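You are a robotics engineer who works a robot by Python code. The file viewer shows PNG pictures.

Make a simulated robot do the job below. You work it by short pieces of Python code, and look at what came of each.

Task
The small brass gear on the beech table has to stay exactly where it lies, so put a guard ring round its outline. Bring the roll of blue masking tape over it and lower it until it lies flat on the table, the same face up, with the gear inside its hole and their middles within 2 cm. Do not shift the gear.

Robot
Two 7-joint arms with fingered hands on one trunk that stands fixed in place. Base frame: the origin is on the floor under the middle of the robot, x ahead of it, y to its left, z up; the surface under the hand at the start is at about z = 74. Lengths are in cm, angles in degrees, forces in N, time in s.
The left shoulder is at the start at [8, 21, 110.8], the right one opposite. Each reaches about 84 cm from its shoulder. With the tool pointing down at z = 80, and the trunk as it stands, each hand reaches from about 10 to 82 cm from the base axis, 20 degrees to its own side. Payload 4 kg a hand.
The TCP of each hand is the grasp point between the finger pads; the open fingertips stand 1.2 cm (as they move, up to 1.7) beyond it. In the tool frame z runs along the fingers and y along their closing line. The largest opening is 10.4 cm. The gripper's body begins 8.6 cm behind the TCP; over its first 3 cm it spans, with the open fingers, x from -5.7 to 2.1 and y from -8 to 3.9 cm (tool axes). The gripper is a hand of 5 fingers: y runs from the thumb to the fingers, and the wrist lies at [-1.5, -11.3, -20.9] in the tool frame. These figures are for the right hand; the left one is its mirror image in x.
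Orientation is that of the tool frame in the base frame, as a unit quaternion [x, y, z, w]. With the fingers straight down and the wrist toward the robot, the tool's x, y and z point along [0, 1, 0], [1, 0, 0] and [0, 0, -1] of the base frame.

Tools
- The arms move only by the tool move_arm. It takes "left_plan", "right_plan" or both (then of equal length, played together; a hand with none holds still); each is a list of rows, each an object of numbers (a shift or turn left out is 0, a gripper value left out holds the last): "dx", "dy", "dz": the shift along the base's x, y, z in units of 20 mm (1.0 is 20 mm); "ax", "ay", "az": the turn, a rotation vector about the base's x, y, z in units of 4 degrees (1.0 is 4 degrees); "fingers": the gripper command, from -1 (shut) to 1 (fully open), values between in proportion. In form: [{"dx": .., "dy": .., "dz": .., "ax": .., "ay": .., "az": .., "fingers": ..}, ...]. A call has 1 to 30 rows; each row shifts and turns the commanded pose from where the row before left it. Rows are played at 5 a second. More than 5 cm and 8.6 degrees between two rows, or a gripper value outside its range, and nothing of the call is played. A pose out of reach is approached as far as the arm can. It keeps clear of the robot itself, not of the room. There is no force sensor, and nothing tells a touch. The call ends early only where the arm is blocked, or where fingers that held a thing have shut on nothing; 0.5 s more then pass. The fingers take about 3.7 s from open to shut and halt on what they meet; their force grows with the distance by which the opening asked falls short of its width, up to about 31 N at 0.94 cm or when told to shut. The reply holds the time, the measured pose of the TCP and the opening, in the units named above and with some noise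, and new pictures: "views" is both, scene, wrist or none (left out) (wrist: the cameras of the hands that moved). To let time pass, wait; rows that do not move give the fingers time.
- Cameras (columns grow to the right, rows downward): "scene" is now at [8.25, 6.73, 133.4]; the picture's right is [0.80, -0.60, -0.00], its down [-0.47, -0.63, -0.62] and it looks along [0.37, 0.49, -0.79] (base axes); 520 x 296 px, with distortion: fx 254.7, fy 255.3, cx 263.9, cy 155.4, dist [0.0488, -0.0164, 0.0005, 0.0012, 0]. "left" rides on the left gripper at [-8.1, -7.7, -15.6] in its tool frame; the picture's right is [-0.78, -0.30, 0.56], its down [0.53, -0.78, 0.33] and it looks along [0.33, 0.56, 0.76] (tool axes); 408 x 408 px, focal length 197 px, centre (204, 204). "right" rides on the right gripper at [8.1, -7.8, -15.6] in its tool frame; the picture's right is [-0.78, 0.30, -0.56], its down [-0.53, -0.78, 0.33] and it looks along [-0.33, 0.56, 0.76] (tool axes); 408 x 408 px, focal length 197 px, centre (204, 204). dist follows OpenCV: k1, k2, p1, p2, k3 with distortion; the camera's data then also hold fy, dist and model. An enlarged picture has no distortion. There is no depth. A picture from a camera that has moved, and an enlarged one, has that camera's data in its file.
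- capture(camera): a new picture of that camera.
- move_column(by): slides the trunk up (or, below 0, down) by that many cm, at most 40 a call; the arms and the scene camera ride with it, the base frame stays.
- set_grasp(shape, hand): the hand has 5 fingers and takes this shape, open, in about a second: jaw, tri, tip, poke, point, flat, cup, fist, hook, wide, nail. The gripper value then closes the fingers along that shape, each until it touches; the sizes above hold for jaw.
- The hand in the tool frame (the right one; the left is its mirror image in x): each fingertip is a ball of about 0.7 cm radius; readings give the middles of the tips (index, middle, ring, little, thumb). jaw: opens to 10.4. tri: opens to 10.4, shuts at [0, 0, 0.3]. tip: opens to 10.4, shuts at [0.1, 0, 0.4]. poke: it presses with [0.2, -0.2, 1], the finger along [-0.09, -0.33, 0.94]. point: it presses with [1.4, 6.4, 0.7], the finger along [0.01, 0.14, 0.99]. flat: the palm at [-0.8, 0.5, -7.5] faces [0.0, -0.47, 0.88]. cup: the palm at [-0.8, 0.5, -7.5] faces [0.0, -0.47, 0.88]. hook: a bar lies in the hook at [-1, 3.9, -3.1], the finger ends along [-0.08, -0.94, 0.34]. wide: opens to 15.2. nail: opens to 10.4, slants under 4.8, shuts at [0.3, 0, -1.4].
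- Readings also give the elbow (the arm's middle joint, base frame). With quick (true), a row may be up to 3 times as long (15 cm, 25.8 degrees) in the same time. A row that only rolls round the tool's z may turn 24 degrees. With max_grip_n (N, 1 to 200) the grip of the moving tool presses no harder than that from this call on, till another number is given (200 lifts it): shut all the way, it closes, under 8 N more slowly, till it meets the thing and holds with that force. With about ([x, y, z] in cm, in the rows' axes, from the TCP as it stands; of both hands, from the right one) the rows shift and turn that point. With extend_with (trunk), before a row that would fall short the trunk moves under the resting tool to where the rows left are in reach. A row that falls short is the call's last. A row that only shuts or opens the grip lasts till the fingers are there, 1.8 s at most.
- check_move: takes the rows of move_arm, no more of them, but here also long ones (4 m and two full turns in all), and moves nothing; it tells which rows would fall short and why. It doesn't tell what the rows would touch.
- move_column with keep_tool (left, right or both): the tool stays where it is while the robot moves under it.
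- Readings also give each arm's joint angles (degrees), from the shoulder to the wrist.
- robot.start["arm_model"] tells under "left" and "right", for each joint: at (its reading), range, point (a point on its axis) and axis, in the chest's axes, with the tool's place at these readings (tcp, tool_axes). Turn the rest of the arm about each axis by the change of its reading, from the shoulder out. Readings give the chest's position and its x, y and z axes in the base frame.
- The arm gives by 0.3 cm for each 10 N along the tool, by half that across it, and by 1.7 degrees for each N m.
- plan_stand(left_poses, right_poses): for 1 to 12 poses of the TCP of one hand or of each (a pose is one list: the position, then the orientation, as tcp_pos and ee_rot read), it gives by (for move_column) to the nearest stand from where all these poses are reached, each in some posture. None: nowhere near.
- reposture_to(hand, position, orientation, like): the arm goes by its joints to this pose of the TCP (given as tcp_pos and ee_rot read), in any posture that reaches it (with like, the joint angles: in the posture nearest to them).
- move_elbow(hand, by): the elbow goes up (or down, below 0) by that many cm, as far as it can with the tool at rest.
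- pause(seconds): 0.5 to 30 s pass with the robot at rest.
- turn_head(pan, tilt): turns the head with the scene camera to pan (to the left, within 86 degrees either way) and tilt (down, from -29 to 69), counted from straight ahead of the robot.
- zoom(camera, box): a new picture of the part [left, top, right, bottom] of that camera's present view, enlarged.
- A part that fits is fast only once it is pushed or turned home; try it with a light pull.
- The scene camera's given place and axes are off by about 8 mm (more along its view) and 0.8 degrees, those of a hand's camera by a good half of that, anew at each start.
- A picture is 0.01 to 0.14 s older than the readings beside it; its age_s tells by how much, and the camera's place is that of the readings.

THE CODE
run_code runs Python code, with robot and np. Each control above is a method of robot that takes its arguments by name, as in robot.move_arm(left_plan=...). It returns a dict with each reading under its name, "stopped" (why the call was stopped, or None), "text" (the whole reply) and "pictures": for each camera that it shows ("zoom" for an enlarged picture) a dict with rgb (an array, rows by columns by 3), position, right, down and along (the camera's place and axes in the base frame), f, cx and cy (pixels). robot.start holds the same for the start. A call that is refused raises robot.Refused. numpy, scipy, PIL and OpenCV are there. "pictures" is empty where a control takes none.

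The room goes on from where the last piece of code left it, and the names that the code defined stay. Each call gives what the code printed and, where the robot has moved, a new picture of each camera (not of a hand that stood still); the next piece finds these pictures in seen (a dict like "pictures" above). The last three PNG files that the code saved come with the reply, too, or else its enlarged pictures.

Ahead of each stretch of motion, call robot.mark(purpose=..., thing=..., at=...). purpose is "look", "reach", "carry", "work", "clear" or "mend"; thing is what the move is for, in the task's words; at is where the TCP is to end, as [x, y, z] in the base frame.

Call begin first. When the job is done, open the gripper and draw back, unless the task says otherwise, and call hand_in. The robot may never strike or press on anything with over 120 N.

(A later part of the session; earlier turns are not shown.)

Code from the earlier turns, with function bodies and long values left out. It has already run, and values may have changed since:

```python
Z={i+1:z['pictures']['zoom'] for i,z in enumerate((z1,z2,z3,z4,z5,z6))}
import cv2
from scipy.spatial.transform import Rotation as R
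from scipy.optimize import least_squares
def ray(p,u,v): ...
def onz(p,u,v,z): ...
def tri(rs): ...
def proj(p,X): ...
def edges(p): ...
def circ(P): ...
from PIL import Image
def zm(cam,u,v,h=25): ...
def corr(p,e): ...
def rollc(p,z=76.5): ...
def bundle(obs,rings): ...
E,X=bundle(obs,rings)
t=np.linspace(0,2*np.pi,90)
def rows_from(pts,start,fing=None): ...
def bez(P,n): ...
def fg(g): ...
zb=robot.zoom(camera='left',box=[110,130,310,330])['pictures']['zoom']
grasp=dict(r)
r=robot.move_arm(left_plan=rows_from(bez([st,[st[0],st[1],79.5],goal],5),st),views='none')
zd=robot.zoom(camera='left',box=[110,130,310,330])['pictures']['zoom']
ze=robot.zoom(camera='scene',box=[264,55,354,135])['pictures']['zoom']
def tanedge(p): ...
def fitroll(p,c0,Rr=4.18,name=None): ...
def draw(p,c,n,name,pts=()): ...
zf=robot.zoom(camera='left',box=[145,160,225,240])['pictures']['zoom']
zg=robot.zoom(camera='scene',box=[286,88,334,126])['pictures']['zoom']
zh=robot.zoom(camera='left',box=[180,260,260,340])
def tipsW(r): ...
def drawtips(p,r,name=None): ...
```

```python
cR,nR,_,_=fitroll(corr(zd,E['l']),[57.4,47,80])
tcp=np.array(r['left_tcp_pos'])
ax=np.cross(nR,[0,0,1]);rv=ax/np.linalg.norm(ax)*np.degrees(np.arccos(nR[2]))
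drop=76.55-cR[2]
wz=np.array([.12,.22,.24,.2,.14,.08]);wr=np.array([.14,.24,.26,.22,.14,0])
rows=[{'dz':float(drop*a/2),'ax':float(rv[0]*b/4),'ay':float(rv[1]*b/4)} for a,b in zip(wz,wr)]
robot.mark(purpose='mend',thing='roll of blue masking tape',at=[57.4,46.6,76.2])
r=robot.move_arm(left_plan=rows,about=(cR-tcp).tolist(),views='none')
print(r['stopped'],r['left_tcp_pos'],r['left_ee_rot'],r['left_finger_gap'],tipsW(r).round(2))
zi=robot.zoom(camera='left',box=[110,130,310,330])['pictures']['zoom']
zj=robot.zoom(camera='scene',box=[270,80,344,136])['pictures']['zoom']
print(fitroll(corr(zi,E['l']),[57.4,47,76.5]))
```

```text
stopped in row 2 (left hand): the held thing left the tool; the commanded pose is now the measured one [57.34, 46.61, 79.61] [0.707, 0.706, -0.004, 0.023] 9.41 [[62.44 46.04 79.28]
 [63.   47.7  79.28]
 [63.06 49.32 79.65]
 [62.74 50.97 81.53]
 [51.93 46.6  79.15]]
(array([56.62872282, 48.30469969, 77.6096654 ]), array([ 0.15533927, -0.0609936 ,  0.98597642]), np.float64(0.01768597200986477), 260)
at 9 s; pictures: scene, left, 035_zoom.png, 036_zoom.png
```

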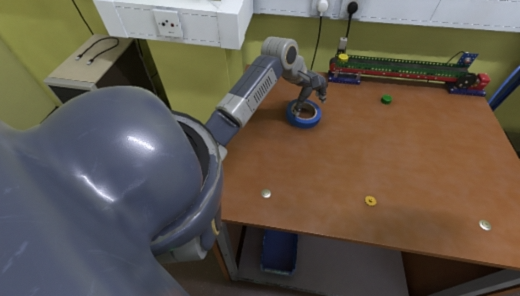

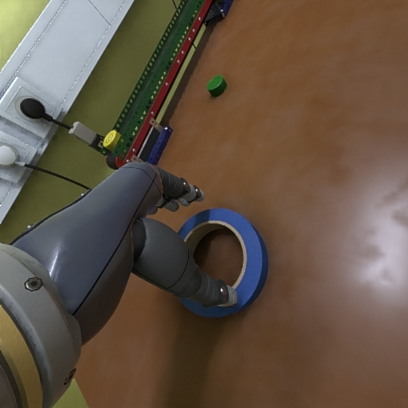

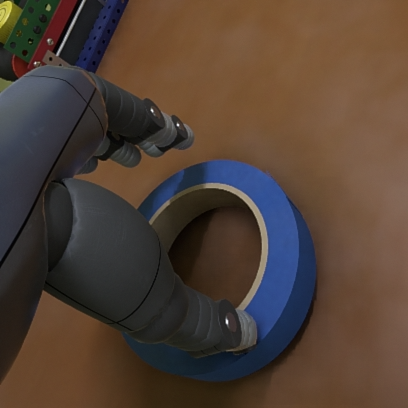

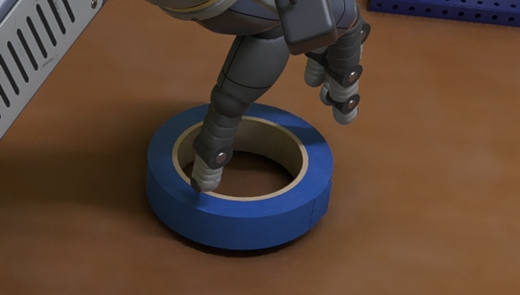

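```python
zi=robot.zoom(camera='left',box=[120,150,320,350])['pictures']['zoom']
zj=robot.zoom(camera='scene',box=[266,84,340,140])['pictures']['zoom']
print(fitroll(corr(zi,E['l']),[57,48,76.5],name='a.png'))
print(fitroll(corr(zi,E['l']),[57,48,76.5],Rr=4.13))
Image.fromarray(zj['rgb'].astype(np.uint8)).save('b.png')
print(r['text'])
```

```text
(array([56.92157445, 47.89818866, 76.60292114]), array([ 0.01025732, -0.01073529,  0.99988976]), np.float64(0.01669078830612225), 299)
(array([56.82457357, 47.79365839, 76.82692223]), array([ 0.01025183, -0.01071638,  0.99989002]), np.float64(0.016490274626615786), 299)
time_s: 9.2
left_tcp_pos: [57.34, 46.61, 79.61]
left_ee_rot: [0.707, 0.706, -0.004, 0.023]
left_finger_gap: 9.41
left_shape: wide
left_fingertips: [[-0.55, 5.09, 0.49], [1.11, 5.65, 0.44], [2.72, 5.72, 0.01], [4.29, 5.45, -1.94], [0.0, -5.42, 0.31]]
left_joint angles: [59.4, 49.6, -42.2, 68.3, 46.4, -70.3, -18.5]
left_elbow: [17.75, 40.46, 90.22]
right_tcp_pos: [56.98, 0.3, 103.11]
right_ee_rot: [0.707, 0.707, -0.001, 0.0]
right_finger_gap: 10.39
right_shape: jaw
right_fingertips: [[0.52, 5.84, 0.28], [-1.1, 5.93, 0.46], [-2.82, 5.93, 0.06], [-4.26, 5.66, -1.85], [-0.01, -5.93, 0.19]]
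right_joint angles: [-12.8, 72.0, -23.3, 77.2, 6.6, -113.0, 31.7]
right_elbow: [35.3, -15.73, 99.78]
left joints allow a turn about the tool's z of: [60.0, -140.0]
trunk travel left (down, up): [-48.2, 35.8]
chest position: [0.31, 0.14, 110.68]
chest axes: [[1.0, 0.0, -0.0029], [0.0, 1.0, -0.0016], [0.0029, 0.0016, 1.0]]
head pan, tilt: [53.1, 51.9]
stopped in row 2 (left hand): the held thing left the tool; the commanded pose is now the measured one
at 10 s; pictures: a.png, b.png
```

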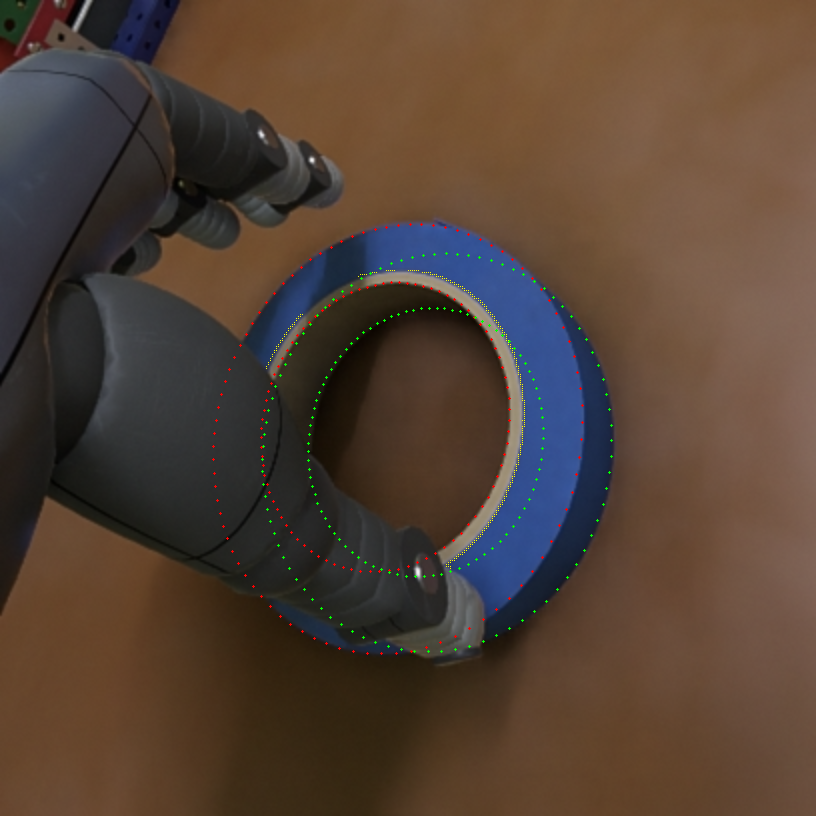

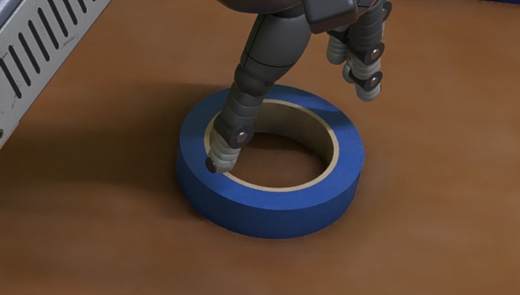

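```python
def fg(g): return 2*g/10.4-1
RD=R.from_quat([2**-.5,2**-.5,0,0])
robot.mark(purpose='mend',thing='roll of blue masking tape',at=[61.5,47.65,76.0])
r=robot.set_grasp(shape='tri',hand='left')
st=np.array(r['left_tcp_pos']);goal=np.array([61.5,47.65,79.3])
rv=(RD*R.from_quat(r['left_ee_rot']).inv()).as_rotvec(degrees=True)
n=9
rows=rows_from(bez([st,goal],n),st,fg(4.6))
for rw in rows: rw.update(ax=float(rv[0]/4/n),ay=float(rv[1]/4/n),az=float(rv[2]/4/n))
r=robot.move_arm(left_plan=rows,max_grip_n=30,views='none')
print(r['stopped'],r['left_tcp_pos'],r['left_ee_rot'],r['left_finger_gap'],r['left_fingertips'],tipsW(r).round(2))
zi=robot.zoom(camera='left',box=[120,160,340,380])['pictures']['zoom']
zj=robot.zoom(camera='scene',box=[266,78,346,138])['pictures']['zoom']
print(fitroll(corr(zi,E['l']),[57,48,76.5]))
```

```text
None [61.58, 47.74, 79.27] [0.707, 0.707, -0.002, 0.004] 4.47 [[-0.95, 2.98, 0.45], [0.92, 2.86, 0.39], [2.48, -0.65, -5.57], [3.64, -0.79, -6.13], [-0.04, -3.07, 0.27]] [[64.56 46.79 78.84]
 [64.44 48.66 78.88]
 [60.91 50.27 84.82]
 [60.77 51.43 85.37]
 [58.51 47.7  78.99]]
(array([57.01127399, 47.94073733, 76.49453337]), array([-7.65964355e-04, -1.26081832e-02,  9.99920220e-01]), np.float64(0.014848472463067974), 488)
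at 13 s; pictures: scene, left, 042_zoom.png, 043_zoom.png
```

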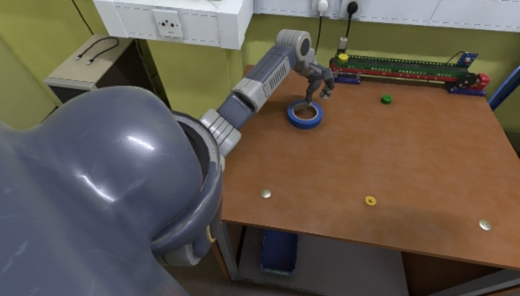

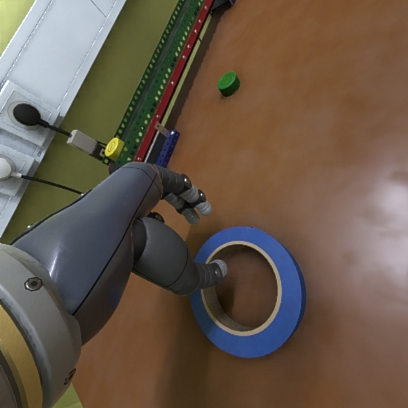

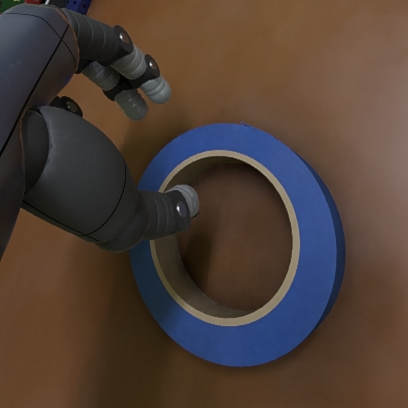

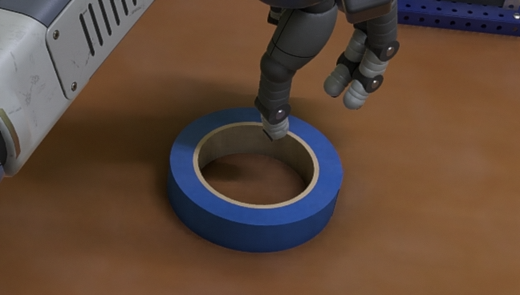

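```python
st=np.array(r['left_tcp_pos']);goal=np.array([61.65,47.85,75.75])
robot.mark(purpose='mend',thing='roll of blue masking tape',at=goal.tolist())
rv=(RD*R.from_quat(r['left_ee_rot']).inv()).as_rotvec(degrees=True)
n=5
rows=rows_from(bez([st,goal],n),st)
for rw in rows: rw.update(ax=float(rv[0]/4/n),ay=float(rv[1]/4/n),az=float(rv[2]/4/n))
r=robot.move_arm(left_plan=rows,views='none')
print(r['stopped'],r['left_tcp_pos'],r['left_ee_rot'],r['left_finger_gap'])
if r['stopped'] is None:
    r=robot.move_arm(left_plan=[{'fingers':-1}],max_grip_n=30,views='none')
    print(r['stopped'],r['left_tcp_pos'],r['left_ee_rot'],r['left_finger_gap'],r['left_fingertips'],tipsW(r).round(2))
zi=robot.zoom(camera='left',box=[130,170,360,400])['pictures']['zoom']
zj=robot.zoom(camera='scene',box=[266,78,346,138])['pictures']['zoom']
print(fitroll(corr(zi,E['l']),[57,48,76.5]))
```

```text
None [61.64, 47.84, 75.75] [0.708, 0.706, 0.001, 0.0] 4.47
None [61.63, 47.85, 75.73] [0.708, 0.706, 0.001, 0.0] 0.83 [[-0.76, 1.18, 0.36], [1.1, 1.04, 0.36], [2.46, -0.73, -6.07], [3.58, -0.72, -6.68], [-0.02, -1.4, 0.23]] [[62.81 47.09 75.37]
 [62.67 48.95 75.37]
 [60.9  50.3  81.8 ]
 [60.91 51.42 82.41]
 [60.23 47.83 75.5 ]]
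(array([56.77564569, 48.00688628, 76.2835414 ]), array([-1.64844910e-04, -1.67934932e-02,  9.99858966e-01]), np.float64(0.012210981419997324), 501)
at 16 s; pictures: scene, left, 047_zoom.png, 048_zoom.png
```

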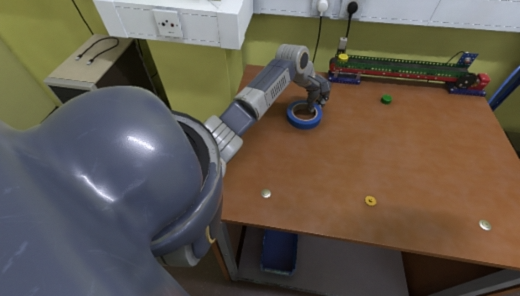

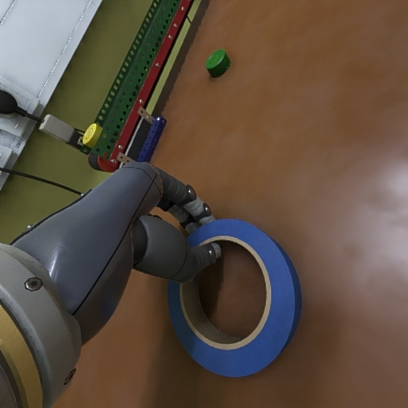

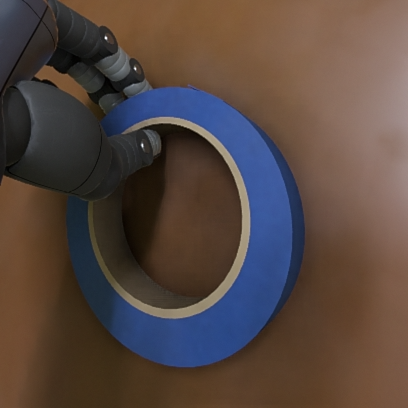

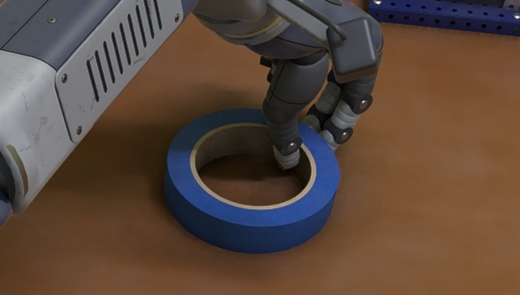

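```python
grasp=dict(r);c0,n0,_,_=fitroll(corr(zi,E['l']),[57,48,76.5])
def inhand(r,c,n):
    Rm=R.from_quat(r['left_ee_rot']).inv();return Rm.apply(c-np.array(r['left_tcp_pos'])).round(2),Rm.apply(n).round(3)
print('before',inhand(r,c0,n0))
st=np.array(r['left_tcp_pos'])
robot.mark(purpose='carry',thing='roll of blue masking tape',at=[55.0,14.8,75.75])
goal=np.array([61.3,46.0,79.3])
r=robot.move_arm(left_plan=rows_from(bez([st,[st[0],st[1],78.6],goal],5),st),views='none')
print(r['stopped'],r['left_tcp_pos'],r['left_ee_rot'],r['left_finger_gap'],r['left_fingertips'])
zi=robot.zoom(camera='left',box=[130,170,360,400])['pictures']['zoom']
zj=robot.zoom(camera='scene',box=[270,72,350,132])['pictures']['zoom']
c1,n1,e1,_=fitroll(corr(zi,E['l']),[56.5,46,80]);print(c1,n1,e1,inhand(r,c1,n1))
```

```text
before (array([ 0.14, -4.85, -0.56]), array([-0.015,  0.001, -1.   ]))
None [61.3, 46.11, 79.34] [0.707, 0.707, 0.001, -0.004] 0.81 [[-0.78, 1.09, 0.29], [1.01, 0.99, 0.41], [2.55, -0.44, -6.58], [3.77, -0.52, -7.13], [0.01, -1.28, 0.29]]
[56.4362165  46.23071705 79.95208602] [-0.00175921 -0.01921991  0.99981373] 0.011816801588183434 (array([ 0.12, -4.87, -0.59]), array([-0.012, -0.006, -1.   ]))
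at 18 s; pictures: scene, left, 051_zoom.png, 052_zoom.png
```

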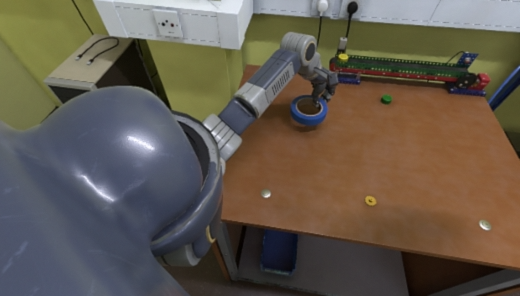

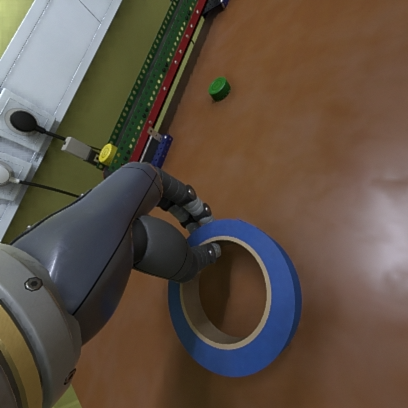

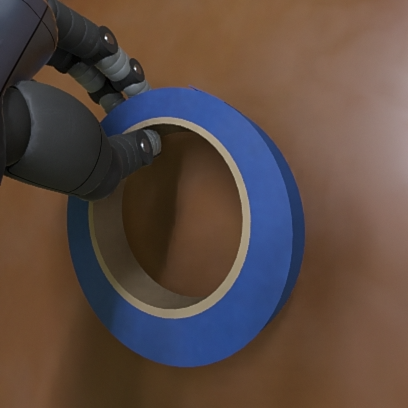

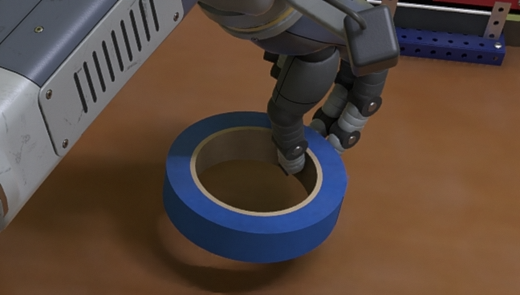

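```python
st=np.array(r['left_tcp_pos']);goal=np.array([55.05,14.75,78.8])
rows=rows_from(bez([st,[60,38,80.5],[55.6,17.5,80.8],goal],16),st)
c=robot.check_move(left_plan=rows);print(c['text'])
if 'every row is in reach' in c['text']:
    robot.mark(purpose='carry',thing='roll of blue masking tape',at=[55.05,14.75,75.75])
    r=robot.move_arm(left_plan=rows,views='none')
    print(r['stopped'],r['left_tcp_pos'],r['left_ee_rot'],r['left_finger_gap'],r['left_fingertips'],r['left_elbow'])
    zi=robot.zoom(camera='left',box=[130,170,360,400])['pictures']['zoom']
    zj=robot.zoom(camera='scene',box=[325,160,425,235])['pictures']['zoom']
    c1,n1,e1,_=fitroll(corr(zi,E['l']),[50,15,79.5]);print(c1,n1,e1,inhand(r,c1,n1))
```

```text
every row is in reach
left fingertips at the last pose, as now bent (base frame): [[56.1, 13.9, 78.3], [56.0, 15.7, 78.3], [54.5, 17.1, 85.4], [54.5, 18.3, 85.9], [53.7, 14.7, 78.4]]
None [54.95, 14.64, 78.74] [0.707, 0.707, 0.0, -0.004] 0.78 [[-0.78, 1.09, 0.29], [1.06, 1.09, 0.39], [2.55, -0.44, -6.58], [3.77, -0.52, -7.13], [0.12, -1.29, 0.32]] [21.74, 31.64, 86.16]
[50.26045783 15.02486171 79.518472  ] [ 0.00518532 -0.00508369  0.99997363] 0.010837155985398361 (array([ 0.39, -4.69, -0.75]), array([ 0.001, -0.   , -1.   ]))
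at 22 s; pictures: scene, left, 056_zoom.png, 057_zoom.png
```

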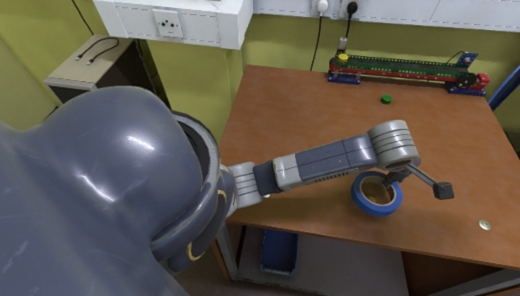

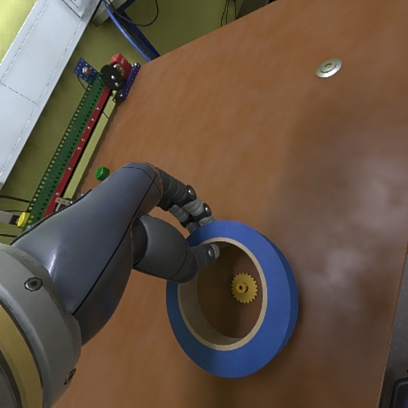

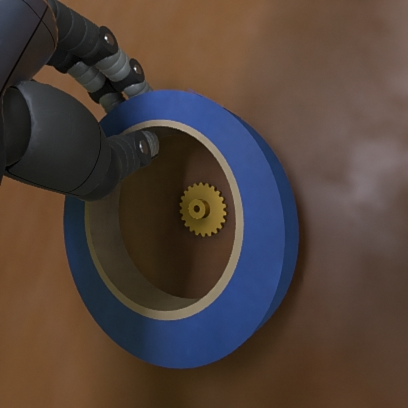

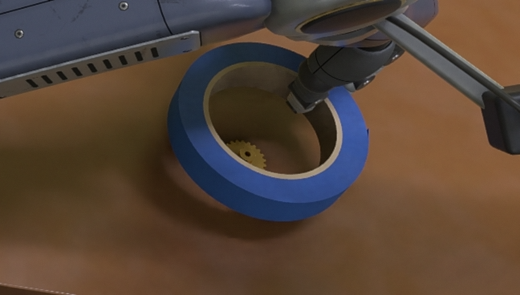

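```python
q=corr(zi,E['l'])
def gearc(p,z):
    hsv=cv2.cvtColor(p['rgb'].astype(np.uint8),cv2.COLOR_RGB2HSV).astype(int)
    m=((hsv[...,0]>17)&(hsv[...,0]<32)&(hsv[...,1]>150)&(hsv[...,2]>90)).astype(np.uint8)
    m=cv2.morphologyEx(m,cv2.MORPH_CLOSE,np.ones((5,5),np.uint8))
    cs,_=cv2.findContours(m,cv2.RETR_EXTERNAL,cv2.CHAIN_APPROX_NONE)
    h=cv2.convexHull(max(cs,key=cv2.contourArea))[:,0]
    return circ(np.array([onz(p,u,v,z) for u,v in h]))
print('hub',onz(q,196.5,208.5,75.0),'disc',gearc(q,74.3))
print('scene hub',onz(corr(zj,E['s']),248,154,75.0))
print(tri([ray(q,196.5,208.5),ray(corr(Z[5],E['l']),386,188)]))
for k in range(3):
    p=corr(robot.zoom(camera='left',box=[130,170,360,400])['pictures']['zoom'],E['l'])
    c1,n1,e1,_=fitroll(p,[50,15,79.5]);print(p['position'].round(2),c1.round(2),n1.round(3),gearc(p,74.3))
```

```text
hub [50.23080497 14.90747333 75.        ] disc (array([50.23316366, 14.86720819]), np.float64(1.3323227234375643), np.float64(0.043258245811616095))
scene hub [50.15961191 14.85200832 75.        ]
(array([50.21454909, 14.91332837, 74.96411867]), [np.float64(0.02298120073032607), np.float64(0.02298120073031321)])
[47.09  6.64 94.41] [50.26 15.03 79.53] [ 0.004 -0.012  1.   ] (array([50.23923196, 14.87376672]), np.float64(1.3559926131044213), np.float64(0.029607218240796703))
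[47.09  6.64 94.41] [50.26 15.03 79.54] [ 0.005 -0.013  1.   ] (array([50.24053801, 14.87991068]), np.float64(1.359981597482206), np.float64(0.03249512270203629))
[47.09  6.64 94.41] [50.26 15.03 79.53] [ 0.004 -0.012  1.   ] (array([50.23874866, 14.87828101]), np.float64(1.3571824255106881), np.float64(0.03175654395825096))
at 22 s; pictures: 059_zoom.png, 060_zoom.png, 061_zoom.png
```

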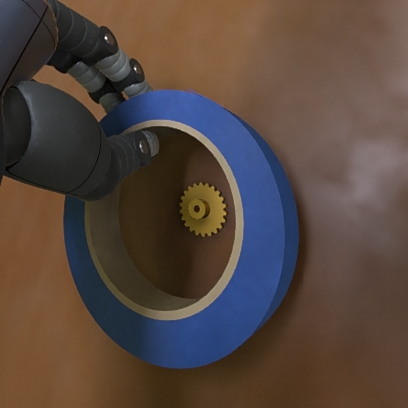

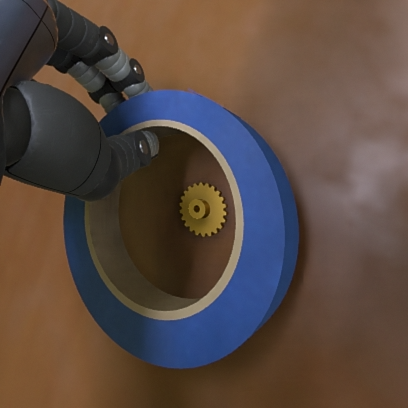

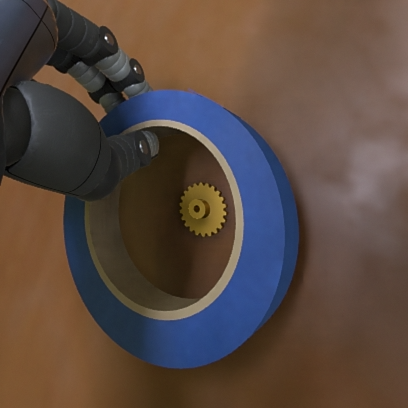

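```python
st=np.array(r['left_tcp_pos']);goal=st+np.array([-0.02,-0.13,-3.15])
robot.mark(purpose='carry',thing='roll of blue masking tape',at=goal.round(2).tolist())
rows=rows_from([st+(goal-st)*a for a in (.12,.34,.58,.78,.92,1.0)],st)
r=robot.move_arm(left_plan=rows,views='none')
print(r['stopped'],r['left_tcp_pos'],r['left_ee_rot'],r['left_finger_gap'],tipsW(r).round(2),r['left_elbow'])
zi=robot.zoom(camera='left',box=[130,170,360,400])['pictures']['zoom']
zj=robot.zoom(camera='scene',box=[325,165,425,240])['pictures']['zoom']
p=corr(zi,E['l']);c1,n1,e1,_=fitroll(p,[50,15,76.5]);print(c1,n1,e1,inhand(r,c1,n1),gearc(p,74.3))
```

```text
None [54.99, 14.63, 75.69] [0.707, 0.707, 0.0, -0.004] 0.78 [[56.08 13.85 75.39]
 [56.08 15.69 75.3 ]
 [54.59 17.14 82.29]
 [54.51 18.36 82.84]
 [53.7  14.75 75.38]] [20.32, 31.29, 85.49]
[50.2350044  14.98531423 76.29711273] [-5.50908122e-04 -1.66623959e-02  9.99861021e-01] 0.01268841633840001 (array([ 0.36, -4.76, -0.58]), array([-0.011, -0.006, -1.   ])) (array([50.18550968, 14.90221766]), np.float64(1.3767162106266133), np.float64(0.022951953347096408))
at 23 s; pictures: scene, left, 063_zoom.png, 064_zoom.png
```

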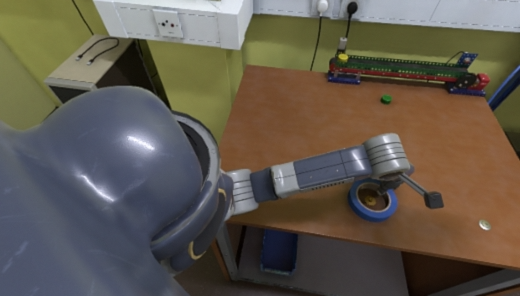

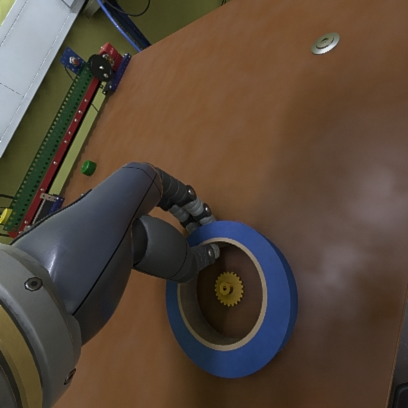

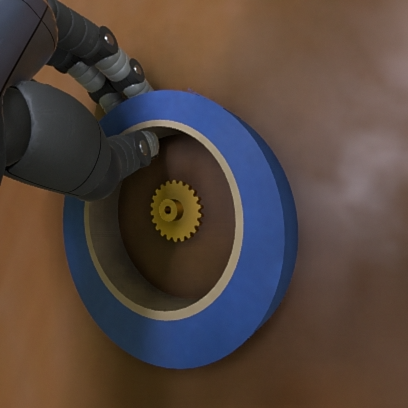

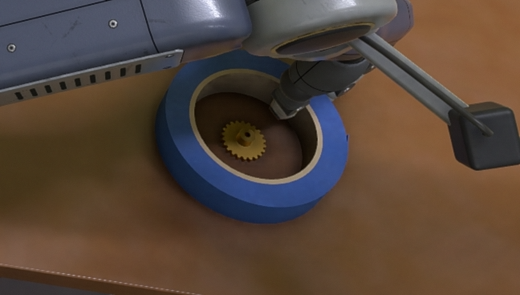

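```python
st=np.array(r['left_tcp_pos']);goal=np.array([55.0,23.0,89.0])
robot.mark(purpose='clear',thing='roll of blue masking tape',at=goal.tolist())
r=robot.move_arm(left_plan=[{'fingers':fg(2.7)}],views='none')
print(r['stopped'],r['left_tcp_pos'],r['left_finger_gap'],tipsW(r).round(2))
if r['left_finger_gap']>2.2:
    up=[st+[0,0,h] for h in (0.5,1.5,3.0)]
    P=np.array([up[-1],st+[0,0,10.5],goal])
    pts=up+[(1-a)**2*P[0]+2*a*(1-a)*P[1]+a*a*P[2] for a in (.15,.34,.55,.75,.91,1.0)]
    r=robot.move_arm(left_plan=rows_from(pts,st),views='none')
    print(r['stopped'],r['left_tcp_pos'],r['left_finger_gap'])
zj=robot.zoom(camera='scene',box=[335,170,410,230])['pictures']['zoom']
zk=robot.zoom(camera='right',box=[0,237,60,297])['pictures']['zoom']
zl=robot.zoom(camera='right',box=[0,205,120,325])['pictures']['zoom']
```

```text
None [55.01, 14.46, 75.61] 2.77 [[57.   13.66 75.16]
 [57.09 15.36 75.19]
 [54.3  16.96 81.43]
 [54.26 18.01 81.94]
 [52.77 14.47 75.36]]
None [55.05, 22.89, 88.7] 2.74
at 27 s; pictures: scene, left, 068_zoom.png, 069_zoom.png, 070_zoom.png
```

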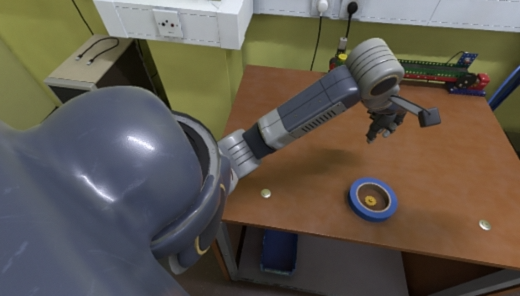

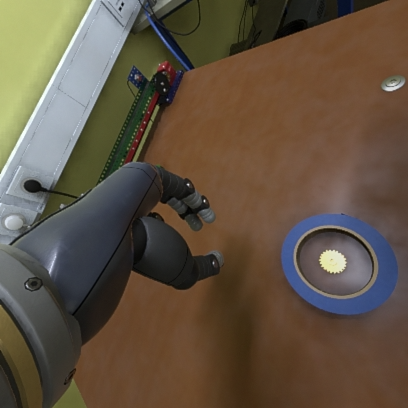

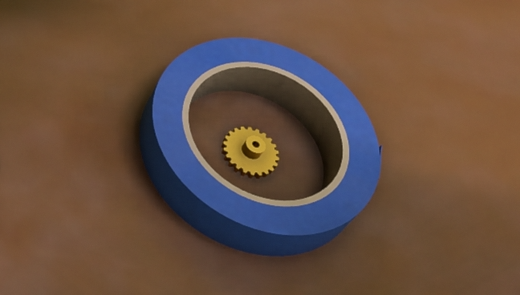

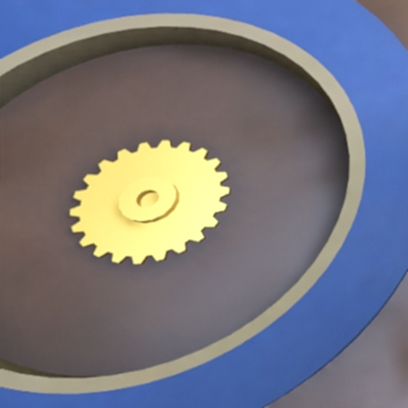

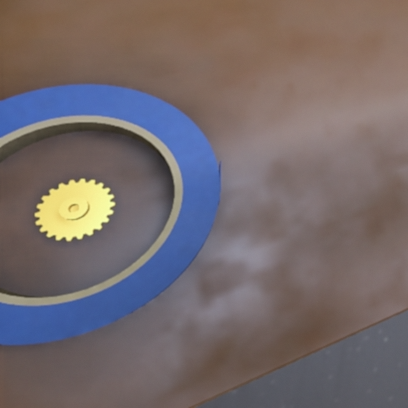

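```python
p=corr(robot.zoom(camera='left',box=[272,197,406,331])['pictures']['zoom'],E['l'])
print('roll left',fitroll(p,[50,15,76.5]))
ps=corr(zj,E['s']);o,inn=edges(ps);print('roll scene',circ(np.array([onz(ps,u,v,76.35) for u,v in inn])))
print('gear scene start/now',onz(corr(Z[2],E['s']),271,136.5,74.95),onz(ps,255.5,144,74.95))
print('gear right start/now',onz(corr(Z[4],E['r']),150,200,74.95),onz(corr(zk,E['r']),148,198,74.95))
```

```text
roll left (array([50.10227266, 15.03572256, 76.35703634]), array([0.01791387, 0.02400055, 0.99955143]), np.float64(0.009706272367445479), 783)
roll scene (array([50.16375829, 14.89471279]), np.float64(4.173914468598971), np.float64(0.015209621926563527))
gear scene start/now [50.18091614 14.87239932 74.95      ] [50.17856222 14.87376428 74.95      ]
gear right start/now [50.21470854 14.85269815 74.95      ] [50.36120239 14.76232287 74.95      ]
at 27 s; pictures: 072_zoom.png
```

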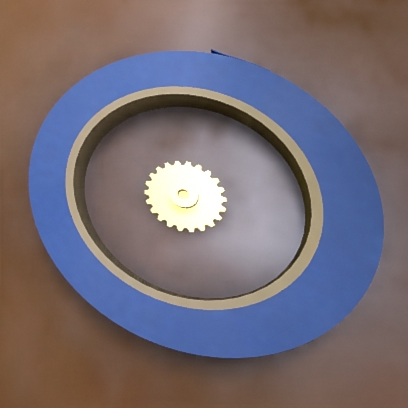

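Request:
hand_in()

```text
Handed in.
```

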